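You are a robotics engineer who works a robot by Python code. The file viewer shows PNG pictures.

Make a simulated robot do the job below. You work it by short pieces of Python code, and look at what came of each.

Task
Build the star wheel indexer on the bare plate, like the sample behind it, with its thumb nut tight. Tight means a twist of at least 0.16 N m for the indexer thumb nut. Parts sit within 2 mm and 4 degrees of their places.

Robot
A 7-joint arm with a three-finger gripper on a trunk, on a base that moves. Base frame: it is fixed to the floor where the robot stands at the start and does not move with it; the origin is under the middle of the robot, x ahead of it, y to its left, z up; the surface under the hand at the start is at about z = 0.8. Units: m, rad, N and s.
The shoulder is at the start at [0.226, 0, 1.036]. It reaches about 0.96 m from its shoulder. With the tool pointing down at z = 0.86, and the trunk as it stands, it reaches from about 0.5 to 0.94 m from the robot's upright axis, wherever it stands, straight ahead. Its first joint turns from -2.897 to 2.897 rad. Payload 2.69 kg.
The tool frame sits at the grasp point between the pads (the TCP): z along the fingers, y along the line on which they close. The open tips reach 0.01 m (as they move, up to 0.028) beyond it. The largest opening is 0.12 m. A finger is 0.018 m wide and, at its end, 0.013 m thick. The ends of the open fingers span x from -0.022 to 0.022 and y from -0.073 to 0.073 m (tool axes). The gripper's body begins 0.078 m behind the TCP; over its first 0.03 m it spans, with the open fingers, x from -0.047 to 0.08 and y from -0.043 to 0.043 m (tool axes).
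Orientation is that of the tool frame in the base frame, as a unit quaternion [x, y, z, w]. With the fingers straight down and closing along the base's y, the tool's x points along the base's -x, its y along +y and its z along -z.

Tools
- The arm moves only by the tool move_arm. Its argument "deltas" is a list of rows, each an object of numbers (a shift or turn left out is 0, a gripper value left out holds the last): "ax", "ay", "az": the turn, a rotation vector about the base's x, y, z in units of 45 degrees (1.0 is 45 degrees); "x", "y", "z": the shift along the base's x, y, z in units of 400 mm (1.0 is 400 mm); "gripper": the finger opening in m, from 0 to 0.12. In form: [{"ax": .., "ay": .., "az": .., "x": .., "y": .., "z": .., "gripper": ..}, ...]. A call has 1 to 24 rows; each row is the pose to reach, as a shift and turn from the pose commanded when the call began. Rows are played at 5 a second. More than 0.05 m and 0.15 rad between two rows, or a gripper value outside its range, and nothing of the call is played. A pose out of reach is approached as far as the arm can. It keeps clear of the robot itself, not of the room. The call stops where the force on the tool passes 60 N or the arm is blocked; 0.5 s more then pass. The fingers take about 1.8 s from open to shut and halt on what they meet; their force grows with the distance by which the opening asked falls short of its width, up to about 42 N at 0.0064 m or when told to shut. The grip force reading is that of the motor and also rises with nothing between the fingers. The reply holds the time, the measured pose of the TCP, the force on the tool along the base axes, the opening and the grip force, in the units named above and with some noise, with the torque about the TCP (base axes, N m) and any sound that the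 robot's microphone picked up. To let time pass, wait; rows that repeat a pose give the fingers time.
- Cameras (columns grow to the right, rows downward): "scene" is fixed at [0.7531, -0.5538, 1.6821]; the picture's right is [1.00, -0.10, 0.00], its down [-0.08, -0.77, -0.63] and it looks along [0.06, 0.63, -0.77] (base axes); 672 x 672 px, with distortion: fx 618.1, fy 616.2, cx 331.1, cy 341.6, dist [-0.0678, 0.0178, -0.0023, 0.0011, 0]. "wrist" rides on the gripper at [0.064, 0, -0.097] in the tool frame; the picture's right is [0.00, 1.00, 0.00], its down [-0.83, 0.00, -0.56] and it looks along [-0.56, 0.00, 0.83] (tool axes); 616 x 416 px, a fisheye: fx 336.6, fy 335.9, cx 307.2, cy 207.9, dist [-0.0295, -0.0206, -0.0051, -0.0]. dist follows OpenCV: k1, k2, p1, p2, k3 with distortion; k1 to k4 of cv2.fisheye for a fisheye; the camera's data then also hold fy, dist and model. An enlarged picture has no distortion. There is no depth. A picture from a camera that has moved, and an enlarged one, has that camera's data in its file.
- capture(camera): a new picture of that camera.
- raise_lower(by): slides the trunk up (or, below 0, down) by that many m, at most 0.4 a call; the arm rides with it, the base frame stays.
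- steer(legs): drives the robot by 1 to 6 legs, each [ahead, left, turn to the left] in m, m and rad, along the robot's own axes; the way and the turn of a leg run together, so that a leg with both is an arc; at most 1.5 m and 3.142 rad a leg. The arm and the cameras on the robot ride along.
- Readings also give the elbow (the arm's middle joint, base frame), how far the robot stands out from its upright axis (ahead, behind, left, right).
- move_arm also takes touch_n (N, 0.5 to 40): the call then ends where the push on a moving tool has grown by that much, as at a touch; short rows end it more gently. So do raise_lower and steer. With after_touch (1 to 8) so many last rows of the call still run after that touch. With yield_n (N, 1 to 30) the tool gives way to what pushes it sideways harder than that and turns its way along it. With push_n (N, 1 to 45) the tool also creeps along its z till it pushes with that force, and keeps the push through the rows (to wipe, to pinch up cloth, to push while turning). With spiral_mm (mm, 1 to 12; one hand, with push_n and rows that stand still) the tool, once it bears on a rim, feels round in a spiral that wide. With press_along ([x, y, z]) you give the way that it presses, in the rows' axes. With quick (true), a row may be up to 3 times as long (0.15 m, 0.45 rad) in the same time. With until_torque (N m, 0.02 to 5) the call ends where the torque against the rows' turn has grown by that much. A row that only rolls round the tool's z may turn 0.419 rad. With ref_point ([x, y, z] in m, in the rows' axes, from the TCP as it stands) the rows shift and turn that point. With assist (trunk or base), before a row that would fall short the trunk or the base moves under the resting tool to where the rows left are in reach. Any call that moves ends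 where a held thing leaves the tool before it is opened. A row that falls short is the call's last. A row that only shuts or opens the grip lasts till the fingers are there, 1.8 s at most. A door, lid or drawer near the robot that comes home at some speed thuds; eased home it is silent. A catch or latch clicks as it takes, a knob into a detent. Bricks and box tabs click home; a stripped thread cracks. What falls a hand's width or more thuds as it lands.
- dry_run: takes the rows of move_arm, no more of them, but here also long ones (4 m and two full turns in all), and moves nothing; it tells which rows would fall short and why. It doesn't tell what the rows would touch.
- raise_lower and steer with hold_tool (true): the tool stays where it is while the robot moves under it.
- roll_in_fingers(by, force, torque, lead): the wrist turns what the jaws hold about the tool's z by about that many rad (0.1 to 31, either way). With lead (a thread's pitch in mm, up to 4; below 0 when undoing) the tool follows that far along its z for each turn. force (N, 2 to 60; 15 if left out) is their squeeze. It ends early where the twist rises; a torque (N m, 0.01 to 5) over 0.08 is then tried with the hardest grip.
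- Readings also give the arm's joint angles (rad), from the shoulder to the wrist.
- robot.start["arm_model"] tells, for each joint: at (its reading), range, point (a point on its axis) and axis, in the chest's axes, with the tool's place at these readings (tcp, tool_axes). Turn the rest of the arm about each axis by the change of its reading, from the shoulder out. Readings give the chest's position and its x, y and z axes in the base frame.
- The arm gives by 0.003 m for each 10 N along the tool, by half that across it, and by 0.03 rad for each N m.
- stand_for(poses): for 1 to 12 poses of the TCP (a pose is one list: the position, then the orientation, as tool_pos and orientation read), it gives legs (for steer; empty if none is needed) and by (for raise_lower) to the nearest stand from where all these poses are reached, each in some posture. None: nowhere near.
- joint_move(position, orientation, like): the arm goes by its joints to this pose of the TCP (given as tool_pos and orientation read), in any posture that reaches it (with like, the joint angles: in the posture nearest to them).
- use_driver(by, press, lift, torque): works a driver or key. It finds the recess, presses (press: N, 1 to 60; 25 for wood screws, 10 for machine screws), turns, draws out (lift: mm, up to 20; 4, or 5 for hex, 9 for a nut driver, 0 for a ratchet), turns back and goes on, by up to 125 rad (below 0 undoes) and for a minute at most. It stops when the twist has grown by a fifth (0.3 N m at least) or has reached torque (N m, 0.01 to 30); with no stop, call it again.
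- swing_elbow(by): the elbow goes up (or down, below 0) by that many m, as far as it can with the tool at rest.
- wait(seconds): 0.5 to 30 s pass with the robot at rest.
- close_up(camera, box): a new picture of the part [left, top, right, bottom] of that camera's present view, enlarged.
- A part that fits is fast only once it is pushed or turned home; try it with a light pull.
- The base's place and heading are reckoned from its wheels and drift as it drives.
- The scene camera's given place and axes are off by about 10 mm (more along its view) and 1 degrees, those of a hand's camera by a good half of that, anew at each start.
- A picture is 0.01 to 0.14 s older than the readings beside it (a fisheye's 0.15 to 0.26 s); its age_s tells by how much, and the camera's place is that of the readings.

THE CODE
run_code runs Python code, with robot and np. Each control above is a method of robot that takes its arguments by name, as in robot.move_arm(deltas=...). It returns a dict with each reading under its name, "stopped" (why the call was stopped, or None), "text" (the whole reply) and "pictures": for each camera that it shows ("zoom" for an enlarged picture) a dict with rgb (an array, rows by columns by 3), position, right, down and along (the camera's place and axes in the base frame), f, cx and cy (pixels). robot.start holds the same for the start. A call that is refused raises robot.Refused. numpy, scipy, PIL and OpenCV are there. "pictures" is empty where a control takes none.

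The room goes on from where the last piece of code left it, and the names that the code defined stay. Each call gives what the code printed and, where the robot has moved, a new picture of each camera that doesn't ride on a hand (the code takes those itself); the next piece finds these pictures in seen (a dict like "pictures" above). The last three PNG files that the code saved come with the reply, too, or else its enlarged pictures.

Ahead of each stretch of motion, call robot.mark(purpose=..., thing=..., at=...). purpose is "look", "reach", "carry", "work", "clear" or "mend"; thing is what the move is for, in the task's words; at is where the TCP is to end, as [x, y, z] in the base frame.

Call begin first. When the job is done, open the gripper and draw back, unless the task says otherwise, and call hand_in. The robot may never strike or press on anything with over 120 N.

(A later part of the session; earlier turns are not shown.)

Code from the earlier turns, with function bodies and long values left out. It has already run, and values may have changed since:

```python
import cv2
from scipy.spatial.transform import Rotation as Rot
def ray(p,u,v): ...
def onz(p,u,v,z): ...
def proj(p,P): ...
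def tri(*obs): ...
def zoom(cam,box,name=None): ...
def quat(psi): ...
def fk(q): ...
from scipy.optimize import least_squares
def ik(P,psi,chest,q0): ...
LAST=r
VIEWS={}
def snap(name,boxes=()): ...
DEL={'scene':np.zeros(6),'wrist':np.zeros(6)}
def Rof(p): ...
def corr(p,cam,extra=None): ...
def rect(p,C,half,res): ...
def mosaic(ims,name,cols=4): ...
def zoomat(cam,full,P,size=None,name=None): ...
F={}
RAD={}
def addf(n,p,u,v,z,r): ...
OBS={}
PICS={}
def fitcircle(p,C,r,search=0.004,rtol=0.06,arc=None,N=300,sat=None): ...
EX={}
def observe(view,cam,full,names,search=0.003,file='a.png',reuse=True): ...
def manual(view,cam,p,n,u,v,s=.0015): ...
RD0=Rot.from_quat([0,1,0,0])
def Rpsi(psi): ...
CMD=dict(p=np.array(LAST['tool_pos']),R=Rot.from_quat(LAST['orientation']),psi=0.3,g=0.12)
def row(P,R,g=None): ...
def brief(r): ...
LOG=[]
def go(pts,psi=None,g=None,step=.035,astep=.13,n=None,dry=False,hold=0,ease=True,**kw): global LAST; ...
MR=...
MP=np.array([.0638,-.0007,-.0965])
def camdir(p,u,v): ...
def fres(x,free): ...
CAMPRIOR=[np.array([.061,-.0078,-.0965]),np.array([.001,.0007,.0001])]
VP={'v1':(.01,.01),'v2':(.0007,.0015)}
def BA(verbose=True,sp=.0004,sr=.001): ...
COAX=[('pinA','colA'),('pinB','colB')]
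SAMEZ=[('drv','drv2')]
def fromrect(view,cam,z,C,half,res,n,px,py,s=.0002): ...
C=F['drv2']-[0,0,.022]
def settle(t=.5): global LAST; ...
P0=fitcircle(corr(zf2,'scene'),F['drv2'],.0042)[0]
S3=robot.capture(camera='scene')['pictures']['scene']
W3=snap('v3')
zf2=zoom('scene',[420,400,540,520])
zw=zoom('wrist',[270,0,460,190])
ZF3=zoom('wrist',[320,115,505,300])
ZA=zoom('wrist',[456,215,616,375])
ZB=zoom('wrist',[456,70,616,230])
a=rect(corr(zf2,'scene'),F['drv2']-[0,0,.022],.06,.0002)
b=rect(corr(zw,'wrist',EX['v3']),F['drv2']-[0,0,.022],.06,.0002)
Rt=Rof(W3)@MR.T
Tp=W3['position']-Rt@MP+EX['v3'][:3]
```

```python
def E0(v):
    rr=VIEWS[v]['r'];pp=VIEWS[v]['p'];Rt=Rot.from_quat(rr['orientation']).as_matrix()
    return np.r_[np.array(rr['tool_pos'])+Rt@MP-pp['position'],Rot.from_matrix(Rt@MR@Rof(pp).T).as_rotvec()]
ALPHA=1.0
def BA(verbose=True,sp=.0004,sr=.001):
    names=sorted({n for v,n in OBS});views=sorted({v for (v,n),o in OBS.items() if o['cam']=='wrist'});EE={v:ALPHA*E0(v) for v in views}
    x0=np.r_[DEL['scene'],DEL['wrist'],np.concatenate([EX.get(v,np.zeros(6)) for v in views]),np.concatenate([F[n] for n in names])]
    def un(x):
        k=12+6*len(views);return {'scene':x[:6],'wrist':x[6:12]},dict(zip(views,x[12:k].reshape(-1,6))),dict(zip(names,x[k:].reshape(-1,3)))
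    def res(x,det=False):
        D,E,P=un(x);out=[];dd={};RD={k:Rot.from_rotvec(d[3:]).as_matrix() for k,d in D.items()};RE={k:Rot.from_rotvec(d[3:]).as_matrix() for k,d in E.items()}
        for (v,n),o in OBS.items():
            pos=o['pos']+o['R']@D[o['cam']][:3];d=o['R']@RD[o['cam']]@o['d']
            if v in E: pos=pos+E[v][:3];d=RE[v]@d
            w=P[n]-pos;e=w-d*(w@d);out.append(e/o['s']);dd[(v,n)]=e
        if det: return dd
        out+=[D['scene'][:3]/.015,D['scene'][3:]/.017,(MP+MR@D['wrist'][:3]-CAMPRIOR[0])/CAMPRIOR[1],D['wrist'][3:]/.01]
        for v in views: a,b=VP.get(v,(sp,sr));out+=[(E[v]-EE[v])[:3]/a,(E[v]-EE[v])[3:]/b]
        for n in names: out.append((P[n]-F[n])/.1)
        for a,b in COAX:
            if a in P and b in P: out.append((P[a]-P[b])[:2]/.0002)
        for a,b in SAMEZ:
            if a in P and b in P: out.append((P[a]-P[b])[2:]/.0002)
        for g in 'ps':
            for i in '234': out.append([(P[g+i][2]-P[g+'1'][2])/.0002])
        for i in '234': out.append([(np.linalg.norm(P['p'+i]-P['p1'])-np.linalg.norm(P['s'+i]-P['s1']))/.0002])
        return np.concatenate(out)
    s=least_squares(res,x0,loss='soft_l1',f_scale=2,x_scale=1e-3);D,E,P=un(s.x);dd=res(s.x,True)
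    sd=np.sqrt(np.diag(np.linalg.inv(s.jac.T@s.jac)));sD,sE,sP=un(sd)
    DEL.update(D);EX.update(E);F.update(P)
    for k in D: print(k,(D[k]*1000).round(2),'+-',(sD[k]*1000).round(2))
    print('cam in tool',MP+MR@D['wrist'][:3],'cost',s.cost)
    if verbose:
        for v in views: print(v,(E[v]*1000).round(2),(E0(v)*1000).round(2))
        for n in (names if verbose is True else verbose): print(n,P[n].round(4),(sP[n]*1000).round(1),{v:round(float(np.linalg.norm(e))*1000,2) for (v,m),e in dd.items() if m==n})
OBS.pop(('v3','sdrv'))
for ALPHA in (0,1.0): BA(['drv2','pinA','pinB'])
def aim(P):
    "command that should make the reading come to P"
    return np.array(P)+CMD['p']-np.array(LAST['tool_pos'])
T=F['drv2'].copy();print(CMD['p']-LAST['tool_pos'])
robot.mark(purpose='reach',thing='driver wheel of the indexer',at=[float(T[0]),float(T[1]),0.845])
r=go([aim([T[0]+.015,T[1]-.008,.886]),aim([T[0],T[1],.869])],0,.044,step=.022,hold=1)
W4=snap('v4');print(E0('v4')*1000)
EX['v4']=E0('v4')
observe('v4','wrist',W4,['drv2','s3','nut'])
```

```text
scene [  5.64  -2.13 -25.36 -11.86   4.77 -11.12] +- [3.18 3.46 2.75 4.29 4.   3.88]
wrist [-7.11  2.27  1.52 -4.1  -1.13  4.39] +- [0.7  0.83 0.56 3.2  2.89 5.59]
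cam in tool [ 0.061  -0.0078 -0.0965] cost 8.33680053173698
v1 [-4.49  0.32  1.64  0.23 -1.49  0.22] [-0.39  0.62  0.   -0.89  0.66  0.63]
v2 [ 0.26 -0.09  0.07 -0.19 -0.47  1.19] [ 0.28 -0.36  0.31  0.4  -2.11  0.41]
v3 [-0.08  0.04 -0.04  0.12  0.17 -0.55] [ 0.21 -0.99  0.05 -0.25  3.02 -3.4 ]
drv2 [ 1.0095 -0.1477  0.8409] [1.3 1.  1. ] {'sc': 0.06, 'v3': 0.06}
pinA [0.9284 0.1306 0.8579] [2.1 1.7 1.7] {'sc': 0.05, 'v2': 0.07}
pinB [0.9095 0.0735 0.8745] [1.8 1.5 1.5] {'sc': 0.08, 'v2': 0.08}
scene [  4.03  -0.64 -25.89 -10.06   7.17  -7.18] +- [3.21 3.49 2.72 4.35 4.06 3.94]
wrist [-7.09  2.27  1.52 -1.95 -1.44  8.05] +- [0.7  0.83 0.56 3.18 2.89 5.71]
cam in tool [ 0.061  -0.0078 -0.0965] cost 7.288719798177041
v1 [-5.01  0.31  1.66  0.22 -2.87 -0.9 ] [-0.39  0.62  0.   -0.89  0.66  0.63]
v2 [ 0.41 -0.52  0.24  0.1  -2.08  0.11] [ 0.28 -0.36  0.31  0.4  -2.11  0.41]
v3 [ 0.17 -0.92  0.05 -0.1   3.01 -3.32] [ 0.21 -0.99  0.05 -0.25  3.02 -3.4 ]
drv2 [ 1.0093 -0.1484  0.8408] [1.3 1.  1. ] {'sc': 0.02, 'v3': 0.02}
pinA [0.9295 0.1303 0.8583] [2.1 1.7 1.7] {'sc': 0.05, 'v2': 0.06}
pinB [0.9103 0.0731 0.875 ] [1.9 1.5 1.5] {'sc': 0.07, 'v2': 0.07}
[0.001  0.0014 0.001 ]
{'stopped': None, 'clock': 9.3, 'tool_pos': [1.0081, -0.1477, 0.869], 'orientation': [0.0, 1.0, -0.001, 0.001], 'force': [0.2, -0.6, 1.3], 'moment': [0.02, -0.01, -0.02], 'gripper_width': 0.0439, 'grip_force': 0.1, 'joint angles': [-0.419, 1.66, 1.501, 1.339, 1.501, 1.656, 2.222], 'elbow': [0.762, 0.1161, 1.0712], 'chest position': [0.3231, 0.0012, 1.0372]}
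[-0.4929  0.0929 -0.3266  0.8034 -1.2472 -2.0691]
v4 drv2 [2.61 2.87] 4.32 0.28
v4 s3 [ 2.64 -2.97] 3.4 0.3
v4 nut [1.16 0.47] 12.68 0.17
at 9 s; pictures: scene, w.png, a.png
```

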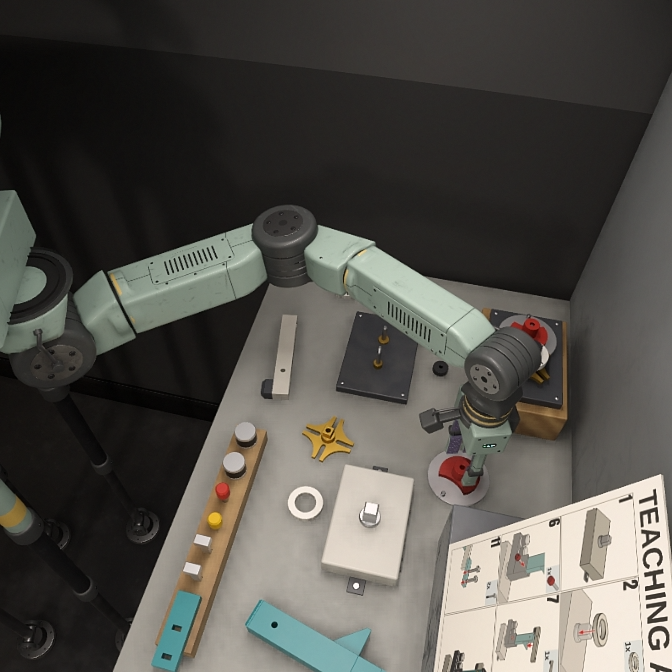

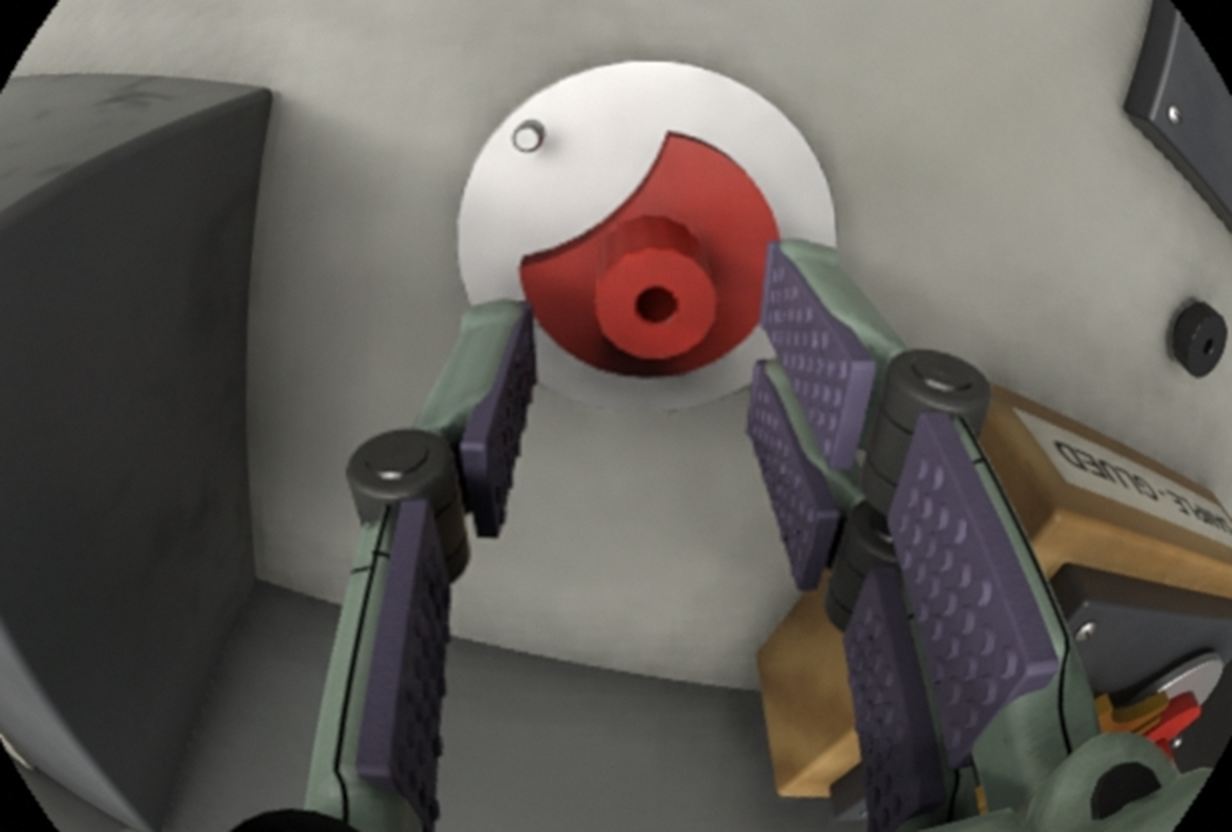

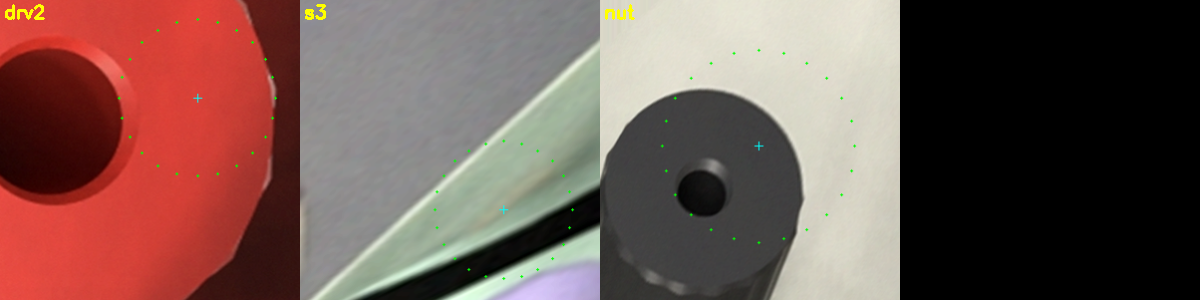

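```python
def dropview(v):
    for D in (OBS,PICS):
        for k in list(D):
            if k[0]==v: D.pop(k)
    EX.pop(v,None)
def look(v):
    dropview(v);settle();p=snap(v);EX[v]=E0(v);print('E0',(EX[v]*1000).round(2));return p
W4=look('v4')
observe('v4','wrist',W4,['drv2','s3','nut','p4'],search=.004)
VP['v2']=(.002,.002)
for ALPHA in (0,1.0): BA(['drv2','pinA','pinB','nut','p4','s3'])
```

```text
{'stopped': None, 'clock': 9.8, 'tool_pos': [1.0083, -0.1479, 0.8694], 'orientation': [-0.001, 1.0, 0.0, -0.001], 'force': [-0.2, 0.3, 0.4], 'moment': [0.04, -0.02, 0.03], 'gripper_width': 0.0439, 'grip_force': 0.1, 'joint angles': [-0.417, 1.66, 1.501, 1.333, 1.499, 1.658, 2.224], 'elbow': [0.765, 0.1166, 1.0713], 'chest position': [0.323, 0.0011, 1.0372]}
E0 [-1.11 -0.43 -0.17  1.41  2.17  2.73]
v4 drv2 [-0.3  -0.47] 4.17 1.04
v4 s3 [-2.04 -1.8 ] 3.47 0.43
v4 nut [-1.05 -0.7 ] 13.97 1.05
v4 p4 [-1.37 -0.61] 3.4 0.65
scene [  9.25  -1.35 -17.24 -13.01   3.38 -11.53] +- [3.74 3.86 5.47 4.13 4.46 4.99]
wrist [-7.11  2.25  1.51 -3.65 -0.59  3.09] +- [0.7  0.83 0.56 3.71 4.22 5.48]
cam in tool [ 0.0611 -0.0078 -0.0965] cost 11.867551049986975
v1 [-0.3   0.98 -0.58 -0.11 -1.18  0.01] [-0.39  0.62  0.   -0.89  0.66  0.63]
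v2 [ 2.83 -1.13 -1.51 -0.57 -0.17  1.08] [ 0.28 -0.36  0.31  0.4  -2.11  0.41]
v3 [ 0.23 -0.24 -0.16 -0.16 -0.   -0.79] [ 0.21 -0.99  0.05 -0.25  3.02 -3.4 ]
v4 [-0.35  0.3   0.21  0.32  0.01  0.46] [-1.11 -0.43 -0.17  1.41  2.17  2.73]
drv2 [ 1.0096 -0.1484  0.8424] [1.2 0.9 1. ] {'sc': 0.06, 'v3': 0.02, 'v4': 0.04}
pinA [0.929  0.1268 0.8591] [2.1 2.3 1.6] {'sc': 0.05, 'v2': 0.07}
pinB [0.9104 0.0702 0.8756] [1.9 2.  1.5] {'sc': 0.07, 'v2': 0.07}
nut [1.0214 0.0591 0.8209] [1.9 1.9 1.5] {'sc': 0.08, 'v3': 0.05, 'v4': 0.07}
p4 [0.9449 0.007  0.8211] [1.6 1.6 1.6] {'sc': 0.22, 'v4': 0.21}
s3 [ 1.0717 -0.035   0.8913] [1.5 1.4 1. ] {'sc': 0.08, 'v1': 0.08, 'v2': 0.12, 'v3': 0.24, 'v4': 0.36}
scene [  6.97  -0.5  -25.18 -10.92   3.52 -10.09] +- [3.66 3.86 5.   4.1  4.39 4.88]
wrist [-7.08  2.26  1.51 -2.14  0.35  5.11] +- [0.7  0.83 0.56 3.64 4.16 5.39]
cam in tool [ 0.0611 -0.0078 -0.0965] cost 11.033501657306541
v1 [-3.76 -0.95  1.54 -0.05 -1.88  0.08] [-0.39  0.62  0.   -0.89  0.66  0.63]
v2 [ 0.54 -1.56  0.07 -0.24 -1.27  1.09] [ 0.28 -0.36  0.31  0.4  -2.11  0.41]
v3 [ 0.04 -1.01 -0.07 -0.26  3.25 -2.8 ] [ 0.21 -0.99  0.05 -0.25  3.02 -3.4 ]
v4 [-0.94 -0.35 -0.06  1.58  1.72  1.89] [-1.11 -0.43 -0.17  1.41  2.17  2.73]
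drv2 [ 1.009  -0.1486  0.8411] [1.2 0.9 1. ] {'sc': 0.05, 'v3': 0.04, 'v4': 0.11}
pinA [0.928  0.1292 0.8585] [2.1 2.2 1.6] {'sc': 0.05, 'v2': 0.06}
pinB [0.9092 0.0721 0.8751] [1.9 1.9 1.4] {'sc': 0.07, 'v2': 0.06}
nut [1.0212 0.0611 0.8196] [1.9 1.8 1.5] {'sc': 0.04, 'v3': 0.24, 'v4': 0.06}
p4 [0.9438 0.0082 0.8202] [1.6 1.6 1.5] {'sc': 0.26, 'v4': 0.23}
s3 [ 1.0721 -0.0341  0.8904] [1.5 1.3 1. ] {'sc': 0.17, 'v1': 0.02, 'v2': 0.16, 'v3': 0.17, 'v4': 0.43}
at 10 s; pictures: scene, w.png, a.png
```

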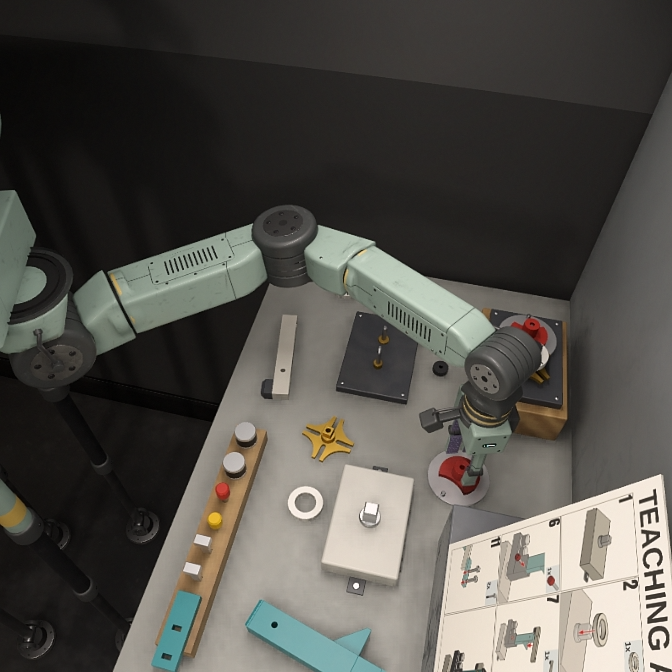

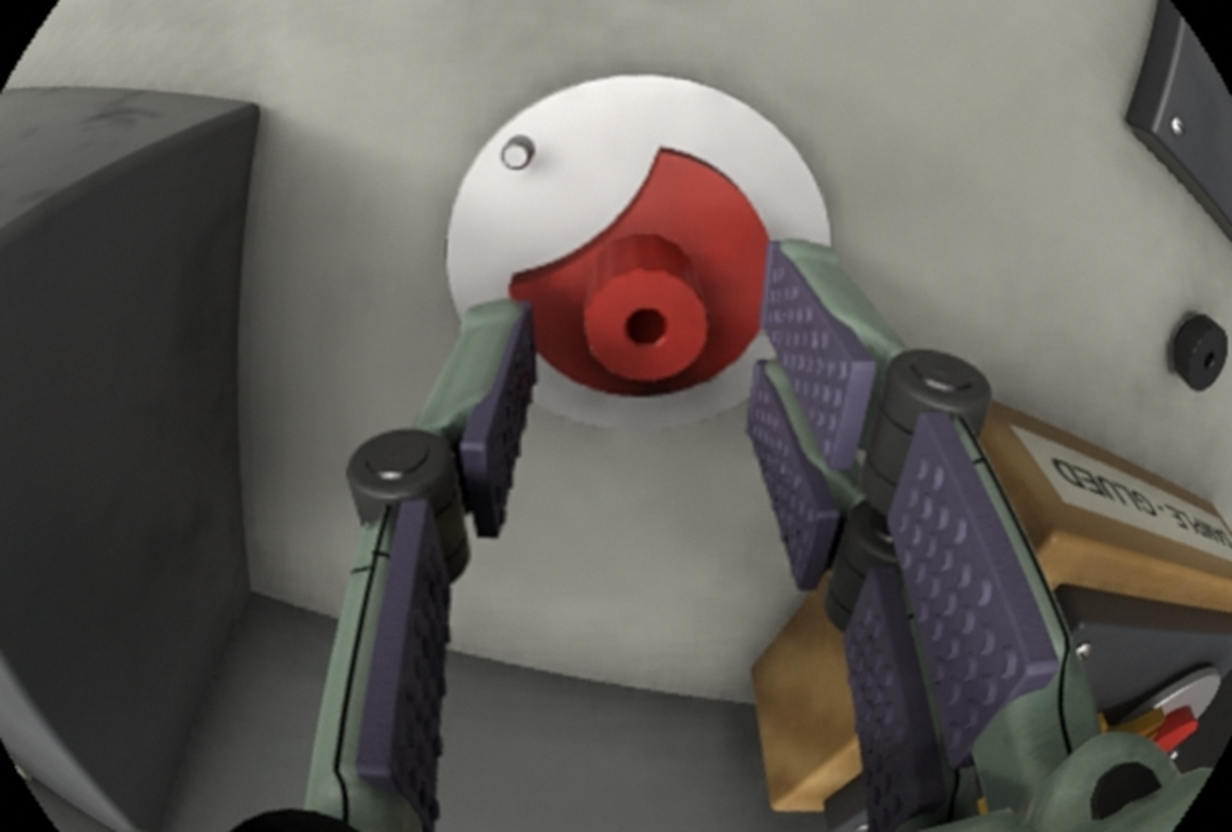

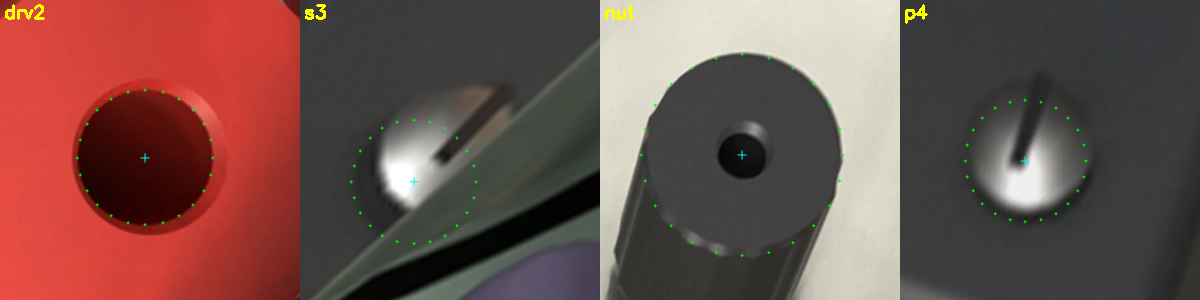

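```python
OBS.pop(('v4','s3'));ALPHA=.5;RAD['nut']=.0139
BA(['drv2'],sr=.0015)
def toolpose(v):
    p=VIEWS[v]['p'];Rt=Rot.from_rotvec(EX[v][3:]).as_matrix()@Rof(p)@MR.T
    return p['position']+EX[v][:3]-Rt@MP,Rt
Tp,Rt=toolpose('v4');print(Tp,CMD['p']-Tp)
T=np.r_[F['drv2'][:2],.8455]+CMD['p']-Tp
r=go([T],0,None,step=.01)
r=robot.move_arm(deltas=[{'gripper':0.017}]);LAST=r;brief(r)
W5=look('v5')
zw=zoom('wrist',[200,40,440,280],'a.png')
zf=zoom('scene',[405,410,525,530],'b.png')
```

```text
scene [  7.76  -0.59 -21.49 -11.39   3.65 -10.89] +- [3.7  3.9  5.17 4.17 4.43 4.97]
wrist [-7.1   2.26  1.51 -2.51  0.61  4.43] +- [0.7  0.83 0.56 3.67 4.22 5.51]
cam in tool [ 0.0611 -0.0078 -0.0965] cost 8.089359362818186
v1 [-2.26 -0.1   0.63 -0.39 -2.11 -0.13] [-0.39  0.62  0.   -0.89  0.66  0.63]
v2 [ 1.53 -1.43 -0.46 -0.65 -1.26  0.93] [ 0.28 -0.36  0.31  0.4  -2.11  0.41]
v3 [ 0.07 -0.6  -0.   -0.25  1.55 -1.99] [ 0.21 -0.99  0.05 -0.25  3.02 -3.4 ]
v4 [-0.57 -0.05 -0.05  1.39  1.11  1.18] [-1.11 -0.43 -0.17  1.41  2.17  2.73]
drv2 [ 1.0092 -0.1484  0.842 ] [1.2 0.9 1. ] {'sc': 0.04, 'v3': 0.01, 'v4': 0.03}
[ 1.0089 -0.1476  0.8696] [0.0013 0.0006 0.0004]
{'stopped': None, 'clock': 10.9, 'tool_pos': [1.0098, -0.1477, 0.8463], 'orientation': [-0.001, 1.0, 0.0, -0.001], 'force': [0.3, -0.3, 0.3], 'moment': [0.03, -0.05, -0.02], 'gripper_width': 0.0439, 'grip_force': 0.1, 'joint angles': [-0.421, 1.628, 1.527, 1.344, 1.522, 1.627, 2.222], 'elbow': [0.7659, 0.1188, 1.0565], 'chest position': [0.323, 0.0011, 1.0372]}
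{'stopped': None, 'clock': 12.2, 'tool_pos': [1.0098, -0.1478, 0.8462], 'orientation': [0.0, 1.0, 0.0, -0.001], 'force': [0.2, -1.1, 0.1], 'moment': [0.08, 0.07, -0.03], 'gripper_width': 0.0251, 'grip_force': 41.6, 'joint angles': [-0.421, 1.628, 1.527, 1.344, 1.522, 1.627, 2.224], 'elbow': [0.7659, 0.1188, 1.0565], 'chest position': [0.323, 0.0011, 1.0372]}
{'stopped': None, 'clock': 12.7, 'tool_pos': [1.0098, -0.1478, 0.8462], 'orientation': [0.0, 1.0, 0.0, -0.001], 'force': [0.1, -0.1, 0.2], 'moment': [-0.03, -0.02, -0.05], 'gripper_width': 0.0251, 'grip_force': 41.1, 'joint angles': [-0.421, 1.628, 1.527, 1.344, 1.522, 1.627, 2.222], 'elbow': [0.7659, 0.1188, 1.0565], 'chest position': [0.323, 0.0011, 1.0372]}
E0 [ 1.19 -1.5   1.83  1.74  1.31 -0.03]
at 13 s; pictures: scene, w.png, a.png, b.png
```

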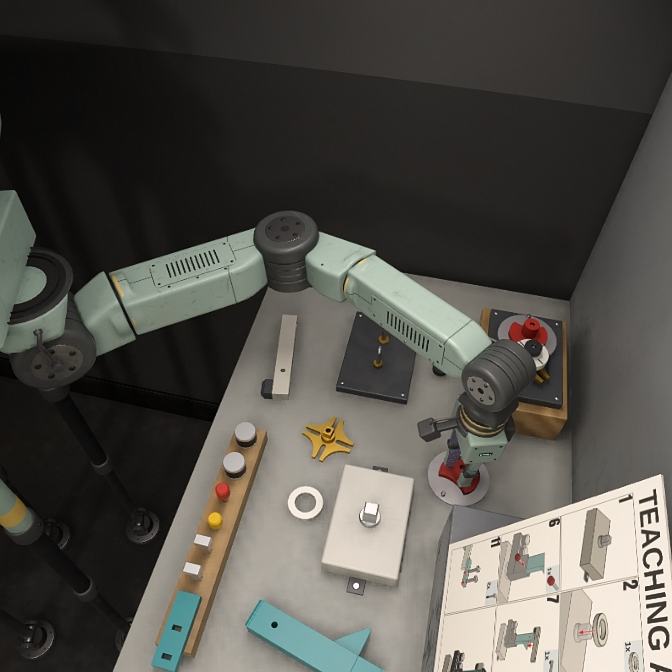

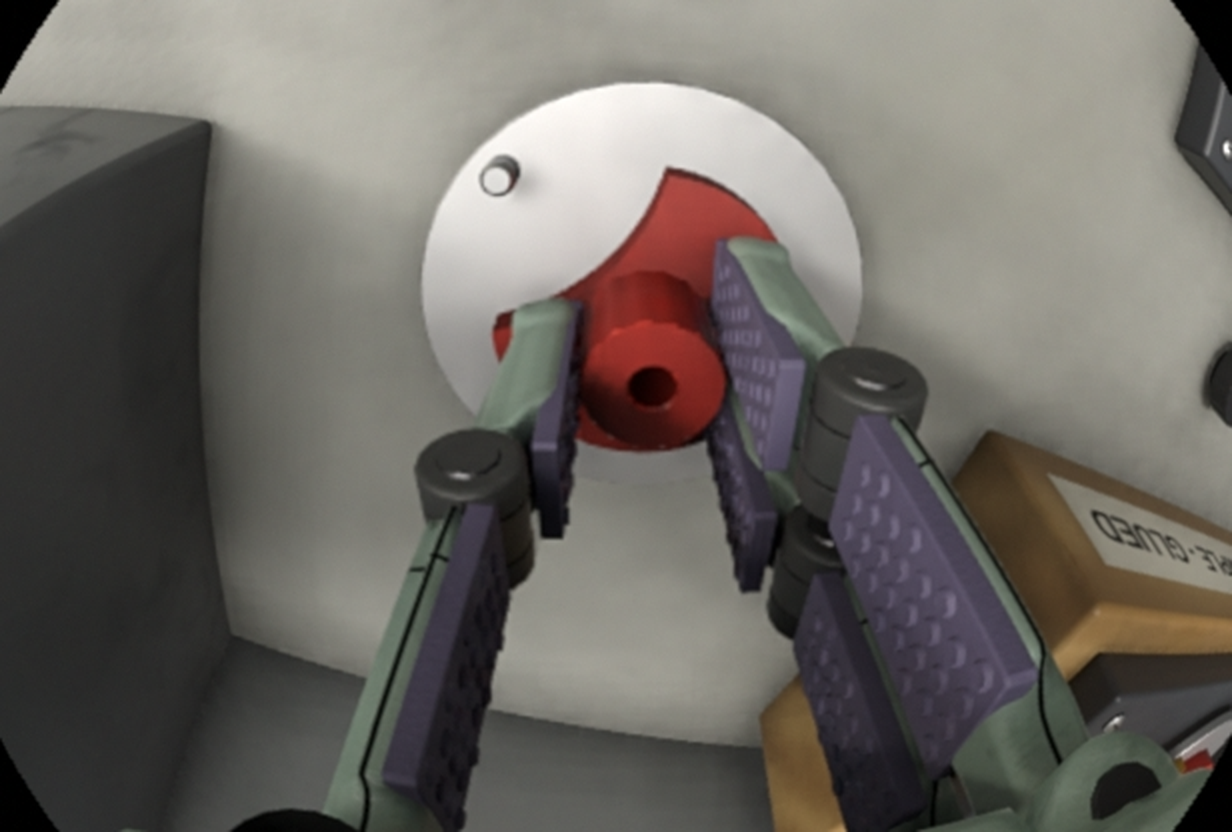

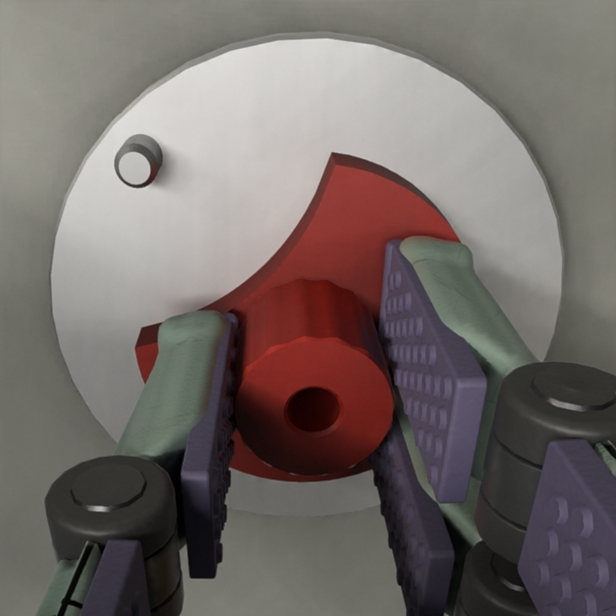

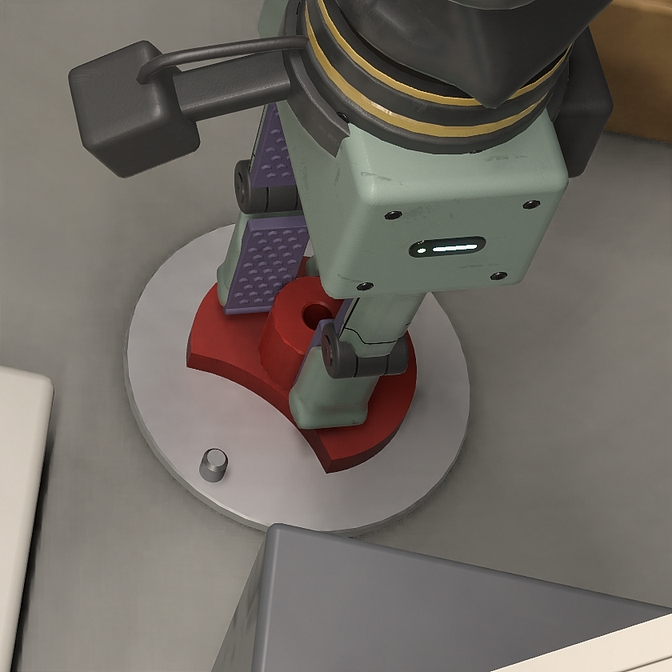

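```python
ALPHA=.85
def hand(p):
    "picture posed in the hand frame: TCP at 0, axes as base at psi=0"
    q=dict(p);R=RD0.as_matrix();q['position']=R@MP;q['right'],q['down'],q['along']=(R@MR).T;return corr(q,'wrist')
ZW5,ZS5=zw,zf
Tp=np.array(LAST['tool_pos']);ims=[]
def both(zw,zs,Tp,C,r,arcw=None,arcs=None,rtol=.1,psi=0,search=.003):
    Rz=Rot.from_euler('z',psi,degrees=True).as_matrix()
    P,rr,sc,v=fitcircle(hand(zw),C,r,search,rtol,arcw);ims.append(v)
    P2,r2,sc,v=fitcircle(corr(zs,'scene'),Rz@C+Tp,r,search,rtol,arcs);ims.append(v)
    print((P*1000).round(2),round(rr*1000,2),'| scene',(Rz.T@(P2-Tp)*1000).round(2),round(r2*1000,2))
both(zw,zf,Tp,np.array([0,0,-.0042]),.0042,None,np.arange(0,270,4))
both(zw,zf,Tp,np.array([-.032,-.029,-.026]),.0025)
both(zw,zf,Tp,np.array([0,0,-.034]),.0485,np.r_[105:270:2,-15:15:2],np.r_[110:400:3],.03)
both(zw,zf,Tp,np.array([0,0,-.026]),.032,np.r_[130:170:1,-15:15:1,-88:-75:1],np.r_[120:168:2,-85:10:2],.03)
mosaic(ims,'a.png')
print(fk(LAST['joint angles'])[0]+LAST['chest position'])
```

```text
[ 0.47 -0.81 -4.2 ] 4.19 | scene [-0.74 -0.7  -4.2 ] 4.21
[-31.62 -29.44 -26.  ] 2.54 | scene [-32.39 -30.02 -26.  ] 2.48
[ -1.11  -0.98 -34.  ] 48.24 | scene [ -1.62  -2.22 -34.  ] 48.76
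[ -0.58  -0.85 -26.  ] 31.85 | scene [ -1.18  -1.42 -26.  ] 31.97
[ 1.009  -0.1504  0.8455]
at 13 s; pictures: a.png
```

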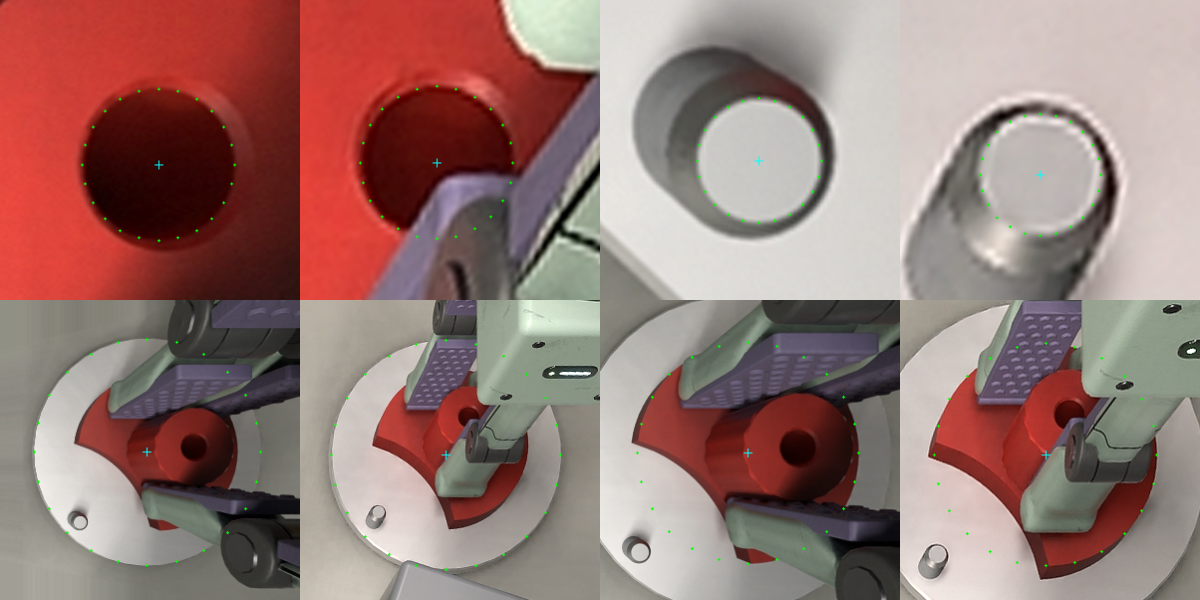

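```python
mask=np.zeros((832,1232),'uint8')
cv2.ellipse(mask,(642,284),(228,208),0,0,360,1,-1)
cv2.fillPoly(mask,[np.array([(410,440),(480,410),(575,420),(570,540),(500,590),(470,832),(315,832),(420,520)]),np.array([(700,440),(860,340),(930,380),(1030,600),(1070,720),(1232,740),(1232,832),(820,832),(765,600),(735,590)])],1)
def vcam(P,psi):
    q=dict(W5);R=Rpsi(psi).as_matrix();q['position']=np.array(P)+R@MP;q['right'],q['down'],q['along']=(R@MR).T;return corr(q,'wrist')
def vis(P,psi,mask=mask):
    c=vcam(P,psi);o=[]
    for n in F:
        if n.startswith('drv'):continue
        u,v=(proj(c,F[n])[0]*2).astype(int)
        if 20<u<1212 and 15<v<817 and not mask[v,u] and (F[n]-c['position'])@c['along']>0 and np.hypot(u-616,v-416)<660:o.append(n)
    return o
for P in [(.985,-.07,.96),(.97,-.02,.96),(.96,.02,.96),(.94,-.04,.96),(.985,.02,.97)]:
    for psi in (75,100,125,150): print(P,psi,vis(P,psi))
print(vis((.928,.129,.925),209))
```

```text
(0.985, -0.07, 0.96) 75 ['p2', 'p3', 's2', 's3', 's4', 'sdrv', 'star', 'bar']
(0.985, -0.07, 0.96) 100 ['p1', 'p2', 'colA', 'pinA', 'pinB', 's1', 's2', 's3', 's4', 'sdrv', 'dial', 'star', 'ring']
(0.985, -0.07, 0.96) 125 ['p1', 'p2', 'colB', 'pinB', 's1', 's3', 'nut', 'ring']
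(0.985, -0.07, 0.96) 150 ['p1', 'p2', 'p3', 'colA', 'pinA', 's3', 'dial', 'nut', 'ring', 'bar']
(0.97, -0.02, 0.96) 75 ['p2', 'p3', 's2', 's3', 's4', 'sdrv', 'star', 'bar']
(0.97, -0.02, 0.96) 100 ['p1', 'colA', 'pinA', 's1', 's2', 's3', 's4', 'sdrv', 'dial', 'star', 'ring', 'bar']
(0.97, -0.02, 0.96) 125 ['p1', 'p2', 'pinB', 's1', 'star', 'nut', 'ring']
(0.97, -0.02, 0.96) 150 ['p1', 'p2', 'p3', 'colA', 'pinA', 's1', 'dial', 'nut', 'ring', 'bar']
(0.96, 0.02, 0.96) 75 ['p2', 'p3', 's1', 's2', 's3', 'sdrv', 'bar']
(0.96, 0.02, 0.96) 100 ['p1', 'p3', 'pinA', 's1', 's3', 'dial', 'star', 'bar']
(0.96, 0.02, 0.96) 125 ['p2', 's1', 'star', 'nut', 'ring']
(0.96, 0.02, 0.96) 150 ['p1', 'p2', 'colA', 's1', 'dial', 'star', 'nut', 'ring', 'bar']
(0.94, -0.04, 0.96) 75 ['p2', 'p3', 's1', 's2', 's3', 's4', 'sdrv', 'star', 'bar']
(0.94, -0.04, 0.96) 100 ['p1', 'colA', 'pinA', 'pinB', 's1', 's3', 'dial', 'star', 'nut', 'ring']
(0.94, -0.04, 0.96) 125 ['p2', 's1', 's3', 'star', 'nut', 'ring']
(0.94, -0.04, 0.96) 150 ['p1', 'p2', 'colA', 'colB', 'pinA', 'pinB', 'dial', 'nut', 'ring', 'bar']
(0.985, 0.02, 0.97) 75 ['p3', 'pinB', 's1', 's2', 's3', 's4', 'sdrv', 'bar']
(0.985, 0.02, 0.97) 100 ['p3', 's1', 's2', 's3', 'sdrv', 'dial', 'star', 'bar']
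(0.985, 0.02, 0.97) 125 ['p1', 'p2', 'pinA', 's1', 'sdrv', 'dial', 'star', 'ring']
(0.985, 0.02, 0.97) 150 ['p2', 's1', 'dial', 'ring', 'bar']
['p1', 'p4', 'dial', 'nut', 'bar']
at 13 s; pictures: none, as the robot has not moved
```

```python
from scipy.interpolate import PchipInterpolator
def flow(keys,g=None,step=.035,astep=.135,dry=False,gfrom=0,**kw):
    "keys: (x,y,z,psi); one flowing call"
    global LAST
    K=np.vstack([np.r_[CMD['p'],CMD['psi']],np.array(keys,float)]);d=np.diff(K,axis=0)
    s=np.r_[0,np.cumsum(np.maximum(np.linalg.norm(d[:,:3],axis=1)/step,abs(np.radians(d[:,3]))/astep)+1e-9)]
    f=PchipInterpolator(s,K);tt=np.linspace(0,s[-1],400);d=np.diff(f(tt),axis=0)
    L=np.r_[0,np.cumsum(np.maximum(np.linalg.norm(d[:,:3],axis=1)/step,abs(np.radians(d[:,3]))/astep)+1e-12)]
    n=int(np.ceil(L[-1]));w=np.r_[.5,np.ones(n-1),.5] if n>=2 else np.ones(1)
    Q=f(np.interp(np.cumsum(w)/w.sum()*L[-1],L,tt));rows=[]
    for i,q in enumerate(Q):
        R=Rot.from_euler('z',q[3]-CMD['psi'],degrees=True)*CMD['R'];rows.append(row(q[:3],R,g if i>=gfrom else None))
    if dry: print(len(rows),robot.dry_run(deltas=rows)['text']);return
    r=robot.move_arm(deltas=rows,**kw);LAST=r;CMD.update(p=K[-1,:3].copy(),R=R,psi=K[-1,3])
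    if r['stopped']: CMD['p']=np.array(r['tool_pos']);print(r['text'])
    else: brief(r)
    LOG.append((CMD['p'].copy(),CMD['psi'],r['tool_pos'],r['orientation']));return r
for psi in (90,95,100): print(psi,(proj(vcam((.975,-.05,.96),psi),[F[n] for n in ('pinA','colA','pinB','colB')])*2).round().tolist())
robot.mark(purpose='carry',thing='driver wheel of the indexer',at=[0.928,0.129,0.865])
keys=[[*CMD['p'][:2],.872,0],[1.003,-.125,.925,30],[.975,-.05,.96,95]]
flow(keys,dry=True);r=flow(keys)
W6=look('v6');print(CMD['p']-LAST['tool_pos'])
observe('v6','wrist',W6,['p1','p2','colA','pinA','pinB','colB','s1','s3','s4','sdrv','dial','star','ring','bar'])
```

```text
90 [[731.0, 608.0], [723.0, 555.0], [801.0, 545.0], [779.0, 474.0]]
95 [[697.0, 614.0], [691.0, 561.0], [772.0, 556.0], [754.0, 483.0]]
100 [[663.0, 617.0], [659.0, 564.0], [743.0, 564.0], [728.0, 491.0]]
15 every row is in reach
{'stopped': None, 'clock': 16.1, 'tool_pos': [0.9735, -0.0514, 0.9595], 'orientation': [0.738, -0.675, 0.002, 0.001], 'force': [-0.5, 0.0, -1.9], 'moment': [0.01, 0.0, -0.01], 'gripper_width': 0.0251, 'grip_force': 40.8, 'joint angles': [-0.681, 1.836, 1.445, 1.497, 1.311, 1.709, 0.635], 'elbow': [0.7108, 0.1935, 1.1348], 'chest position': [0.3231, 0.0012, 1.0372]}
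{'stopped': None, 'clock': 16.6, 'tool_pos': [0.9737, -0.0515, 0.9595], 'orientation': [0.738, -0.675, 0.002, 0.001], 'force': [0.8, 0.0, -2.2], 'moment': [0.02, 0.02, -0.01], 'gripper_width': 0.0251, 'grip_force': 41.1, 'joint angles': [-0.679, 1.836, 1.445, 1.496, 1.311, 1.709, 0.637], 'elbow': [0.7104, 0.1926, 1.1346], 'chest position': [0.3231, 0.0011, 1.0372]}
E0 [-1.08 -1.18 -0.33 -3.94 -3.14  0.73]
[0.0013 0.0015 0.0005]
v6 p1 [0.5  0.77] 3.4 0.49
v6 p2 [0.55 0.98] 3.4 0.5
v6 colA [0.91 0.6 ] 9.97 0.7
v6 pinA [0.91 0.93] 2.47 0.6
v6 pinB [-1.97 -0.89] 2.12 0.36
v6 colB [-0.66 -2.58] 7.27 0.22
v6 s1 [1.05 1.62] 3.4 0.55
v6 s3 [0.85 1.62] 3.55 0.6
v6 s4 [1.51 1.23] 3.4 0.62
v6 sdrv [1.43 2.35] 3.98 1.11
v6 dial [ 2.06 -0.84] 27.65 0.95
v6 star [0.44 1.08] 4.29 1.71
v6 ring [-0.24  0.5 ] 16.3 1.55
v6 bar [1.04 0.69] 4.06 1.52
at 17 s; pictures: scene, w.png, a.png
```

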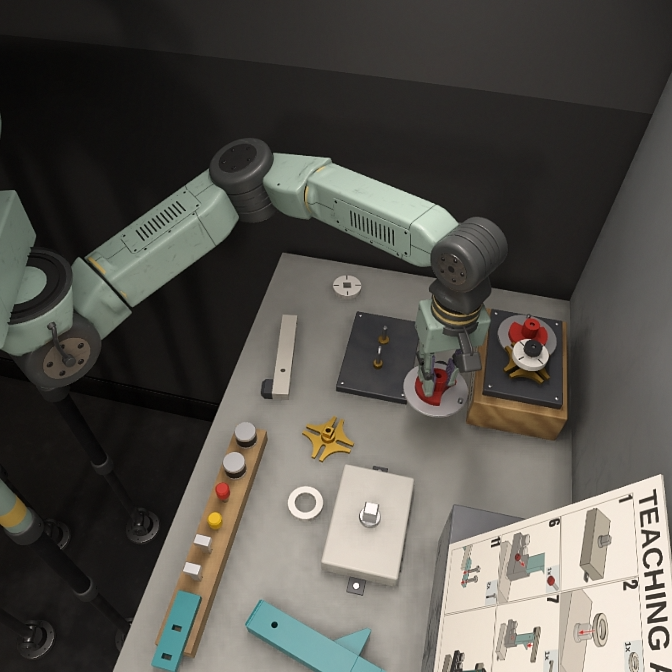

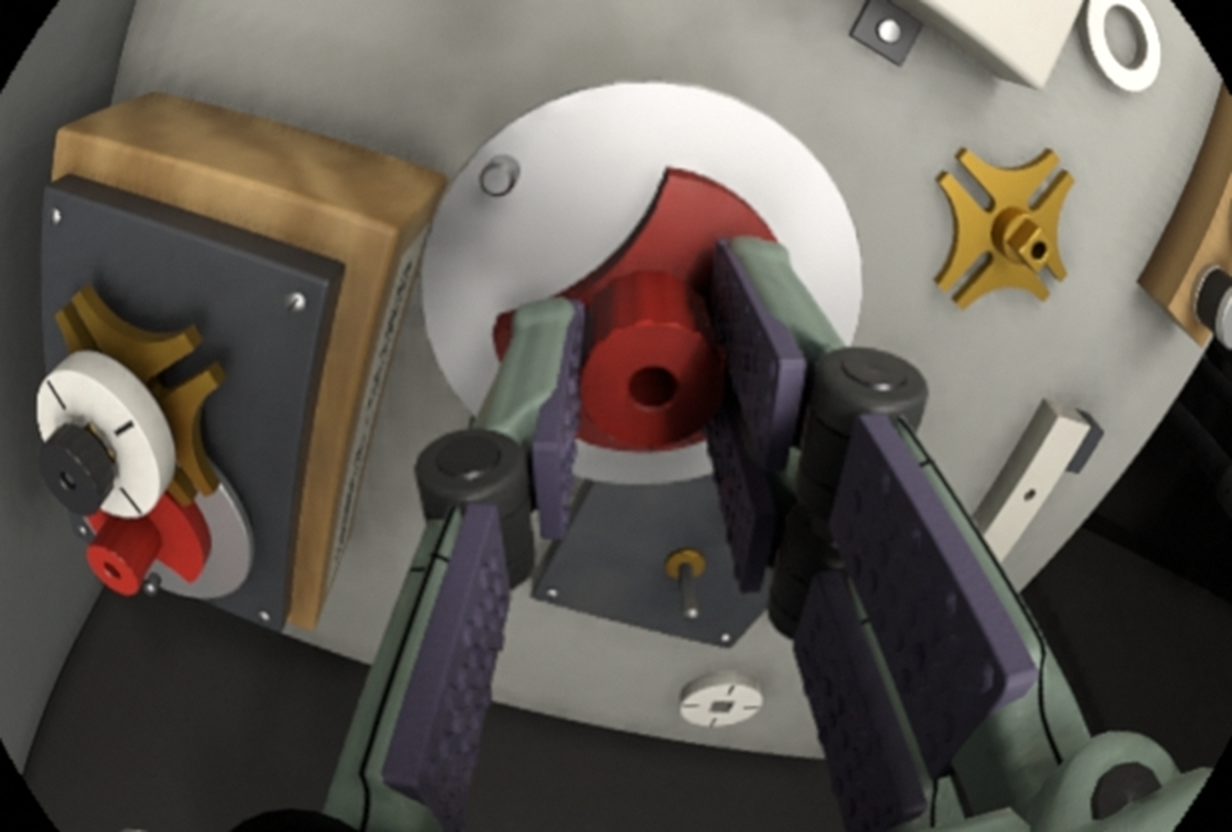

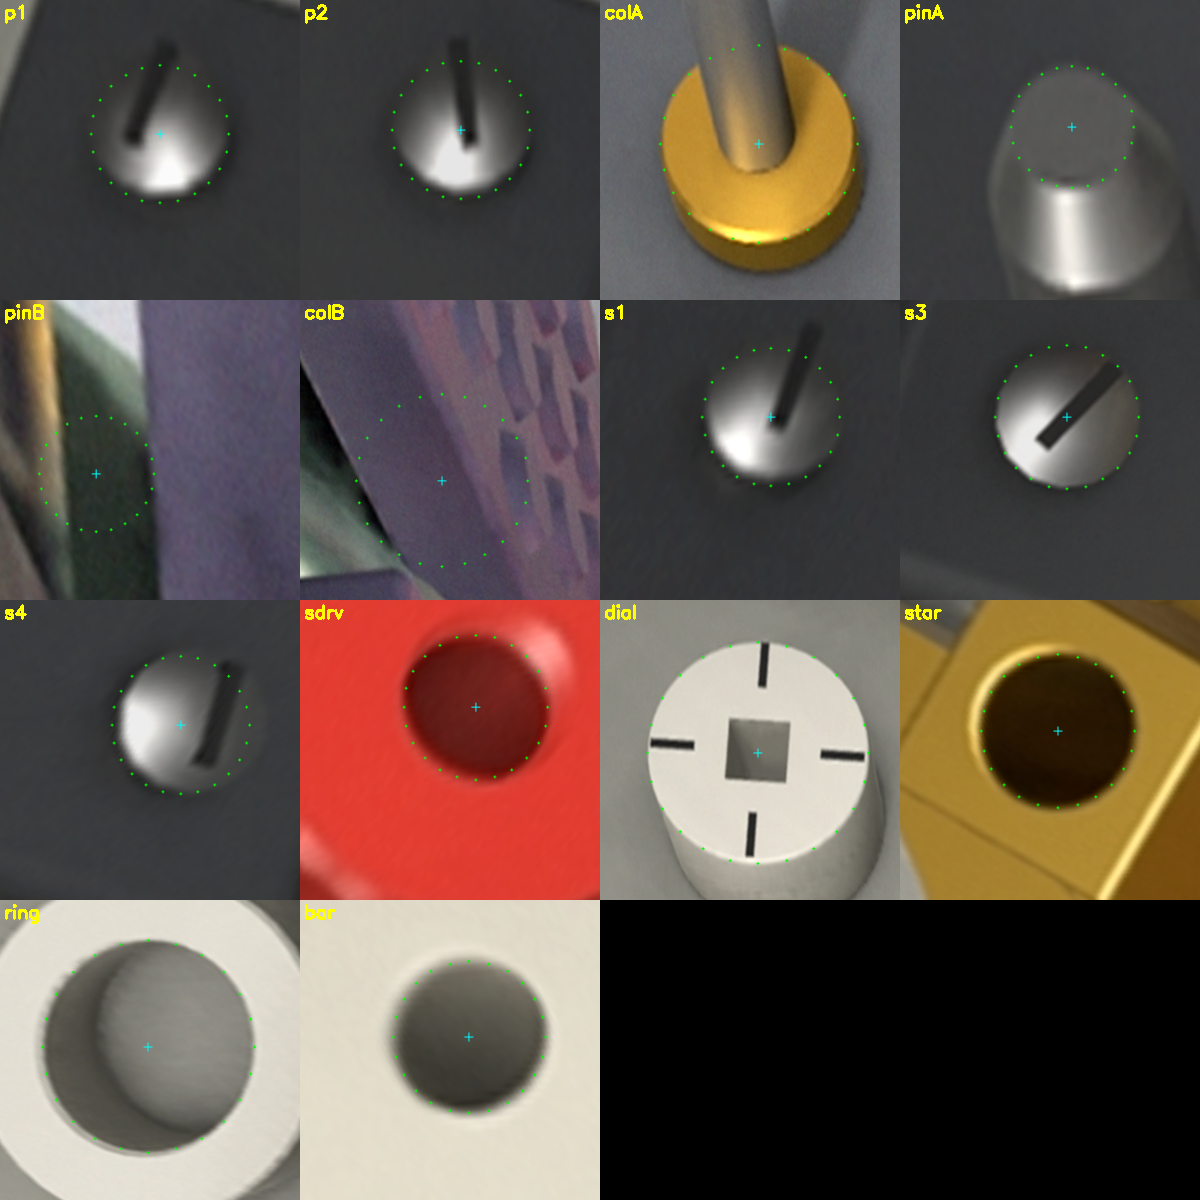

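```python
for n in ('pinB','colB'):OBS.pop(('v6',n))
BA(True,sp=.0005,sr=.0018)
A=F['pinA'];d=F['pinA']-F['pinB'];print(np.degrees(np.arctan2(d[1],d[0])),np.hypot(*d[:2]))
d=F['p1']+F['p2']-F['p3']-F['p4'];PHI=np.degrees(np.arctan2(d[1],d[0]));print(PHI)
psi=PHI+137.4
off=np.array([.0012,.0012,.0003])
hd=Rot.from_euler('z',psi,degrees=True).apply([-.0003,-.0008,0])
T=A-hd+off
robot.mark(purpose='carry',thing='driver wheel of the indexer',at=[float(A[0]),float(A[1]),0.865])
keys=[[.945,.085,.95,psi-35],[T[0]+.001,T[1],.932,psi-8],[T[0],T[1],.908,psi]]
flow(keys,dry=True);r=flow(keys)
W7=look('v7');print(CMD['p']-LAST['tool_pos'])
observe('v7','wrist',W7,['p1','p2','p3','p4','dial','nut','bar','pinB'])
zw=zoom('wrist',[200,40,440,280]);zf=zoom('scene',[325,265,437,377],'b.png')
```

```text
scene [  4.29  -1.38 -26.36 -10.89   5.45 -11.76] +- [3.19 2.1  4.58 1.96 3.94 4.65]
wrist [-6.5   1.88  1.26 -4.37  0.9   4.71] +- [0.47 0.43 0.29 1.77 3.55 4.96]
cam in tool [ 0.0615 -0.0072 -0.0965] cost 12.395192667192132
v1 [-4.47 -0.68  2.34 -1.59 -1.24  0.08] [-0.39  0.62  0.   -0.89  0.66  0.63]
v2 [ 0.04 -0.91  0.5  -1.53 -1.09  0.74] [ 0.28 -0.36  0.31  0.4  -2.11  0.41]
v3 [ 0.11 -0.81  0.17  0.12  2.55 -2.78] [ 0.21 -0.99  0.05 -0.25  3.02 -3.4 ]
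v4 [-0.78 -0.14 -0.11  2.05  1.58  1.34] [-1.11 -0.43 -0.17  1.41  2.17  2.73]
v6 [-0.98 -1.2  -0.49 -2.91 -2.33  1.05] [-1.08 -1.18 -0.33 -3.94 -3.14  0.73]
bar [0.7406 0.077  0.8211] [1.8 1.8 1.4] {'sc': 0.01, 'v1': 0.07, 'v2': 0.05, 'v6': 0.03}
colA [0.928  0.1311 0.8233] [1.6 1.6 1.3] {'sc': 0.11, 'v2': 0.08, 'v6': 0.09}
colB [0.9089 0.0736 0.8296] [1.4 1.4 1.5] {'sc': 0.19, 'v2': 0.2}
dial [0.8769 0.2807 0.8151] [2.5 2.5 1.4] {'sc': 0.17, 'v1': 0.08, 'v2': 0.11, 'v6': 0.07}
drv [ 1.0679 -0.182   0.8414] [0.9 0.8 1.1] {'sc': 0.08, 'v1': 0.1, 'v2': 0.06}
drv2 [ 1.0089 -0.1477  0.8414] [0.6 0.6 1.1] {'sc': 0.03, 'v3': 0.0, 'v4': 0.03}
nut [1.0213 0.0625 0.8196] [1.3 1.4 1.4] {'sc': 0.03, 'v3': 0.1, 'v4': 0.0}
p1 [0.8931 0.1957 0.82  ] [2.  2.  1.3] {'sc': 0.21, 'v1': 0.2, 'v2': 0.32, 'v6': 0.14}
p2 [0.9944 0.1625 0.82  ] [1.8 1.9 1.3] {'sc': 0.08, 'v6': 0.09}
p3 [0.8427 0.0431 0.82  ] [1.3 1.3 1.4] {'sc': 0.01, 'v2': 0.08}
p4 [0.9437 0.0095 0.82  ] [1.  1.  1.3] {'sc': 0.26, 'v4': 0.22}
pinA [0.928  0.1311 0.858 ] [1.6 1.6 1.1] {'sc': 0.08, 'v2': 0.04, 'v6': 0.07}
pinB [0.9089 0.0736 0.8749] [1.3 1.4 1.3] {'sc': 0.06, 'v2': 0.06}
ring [ 0.7634 -0.1715  0.813 ] [1.2 1.3 1.5] {'sc': 0.05, 'v1': 0.04, 'v6': 0.03}
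s1 [1.1223 0.1197 0.891 ] [1.8 1.8 0.8] {'sc': 0.24, 'v3': 0.26, 'v6': 0.09}
s2 [1.2236 0.0864 0.891 ] [2.1 2.1 0.9] {'sc': 0.02}
s3 [ 1.072  -0.0329  0.891 ] [1.  1.  0.8] {'sc': 0.07, 'v1': 0.12, 'v2': 0.09, 'v3': 0.07, 'v6': 0.11}
s4 [ 1.1731 -0.0665  0.891 ] [1.4 1.4 0.9] {'sc': 0.09, 'v1': 0.14, 'v2': 0.18, 'v6': 0.14}
sdrv [1.157  0.0551 0.9323] [1.7 1.7 0.7] {'sc': 0.08, 'v1': 0.04, 'v2': 0.06, 'v6': 0.07}
star [ 0.8086 -0.0589  0.8336] [1.  1.1 1.3] {'sc': 0.06, 'v1': 0.06, 'v2': 0.02, 'v6': 0.01}
71.67200791565493 0.0605893128237176
71.68858139152918
16 every row is in reach
{'stopped': None, 'clock': 20.2, 'tool_pos': [0.9269, 0.1302, 0.9083], 'orientation': [0.967, 0.253, 0.001, 0.0], 'force': [0.2, 0.1, -1.6], 'moment': [0.03, 0.01, -0.04], 'gripper_width': 0.0251, 'grip_force': 40.6, 'joint angles': [-1.114, 1.897, 1.587, 1.686, 1.25, 1.517, -1.068], 'elbow': [0.6056, 0.292, 1.1506], 'chest position': [0.3219, 0.0001, 1.0366]}
{'stopped': None, 'clock': 20.7, 'tool_pos': [0.9267, 0.1299, 0.9085], 'orientation': [0.968, 0.25, 0.0, 0.0], 'force': [0.5, 0.1, -1.8], 'moment': [-0.02, 0.0, -0.02], 'gripper_width': 0.0251, 'grip_force': 40.9, 'joint angles': [-1.112, 1.897, 1.587, 1.686, 1.25, 1.518, -1.065], 'elbow': [0.6056, 0.292, 1.1506], 'chest position': [0.3219, 0.0001, 1.0366]}
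E0 [ 0.58 -1.79  0.2   0.31 -0.6  -0.32]
[ 0.0026  0.0016 -0.0005]
v7 p1 [-1.43 -2.1 ] 3.53 0.6
p2 out
v7 p3 [-1.59 -2.61] 3.6 0.38
v7 p4 [-1.2  -2.74] 3.6 0.56
v7 dial [-1.03 -1.85] 28.13 1.16
v7 nut [-0.93 -2.76] 13.56 1.13
v7 bar [-1.77 -2.27] 4.12 1.42
v7 pinB [3.33 0.87] 1.88 0.48
at 21 s; pictures: scene, w.png, a.png, b.png
```

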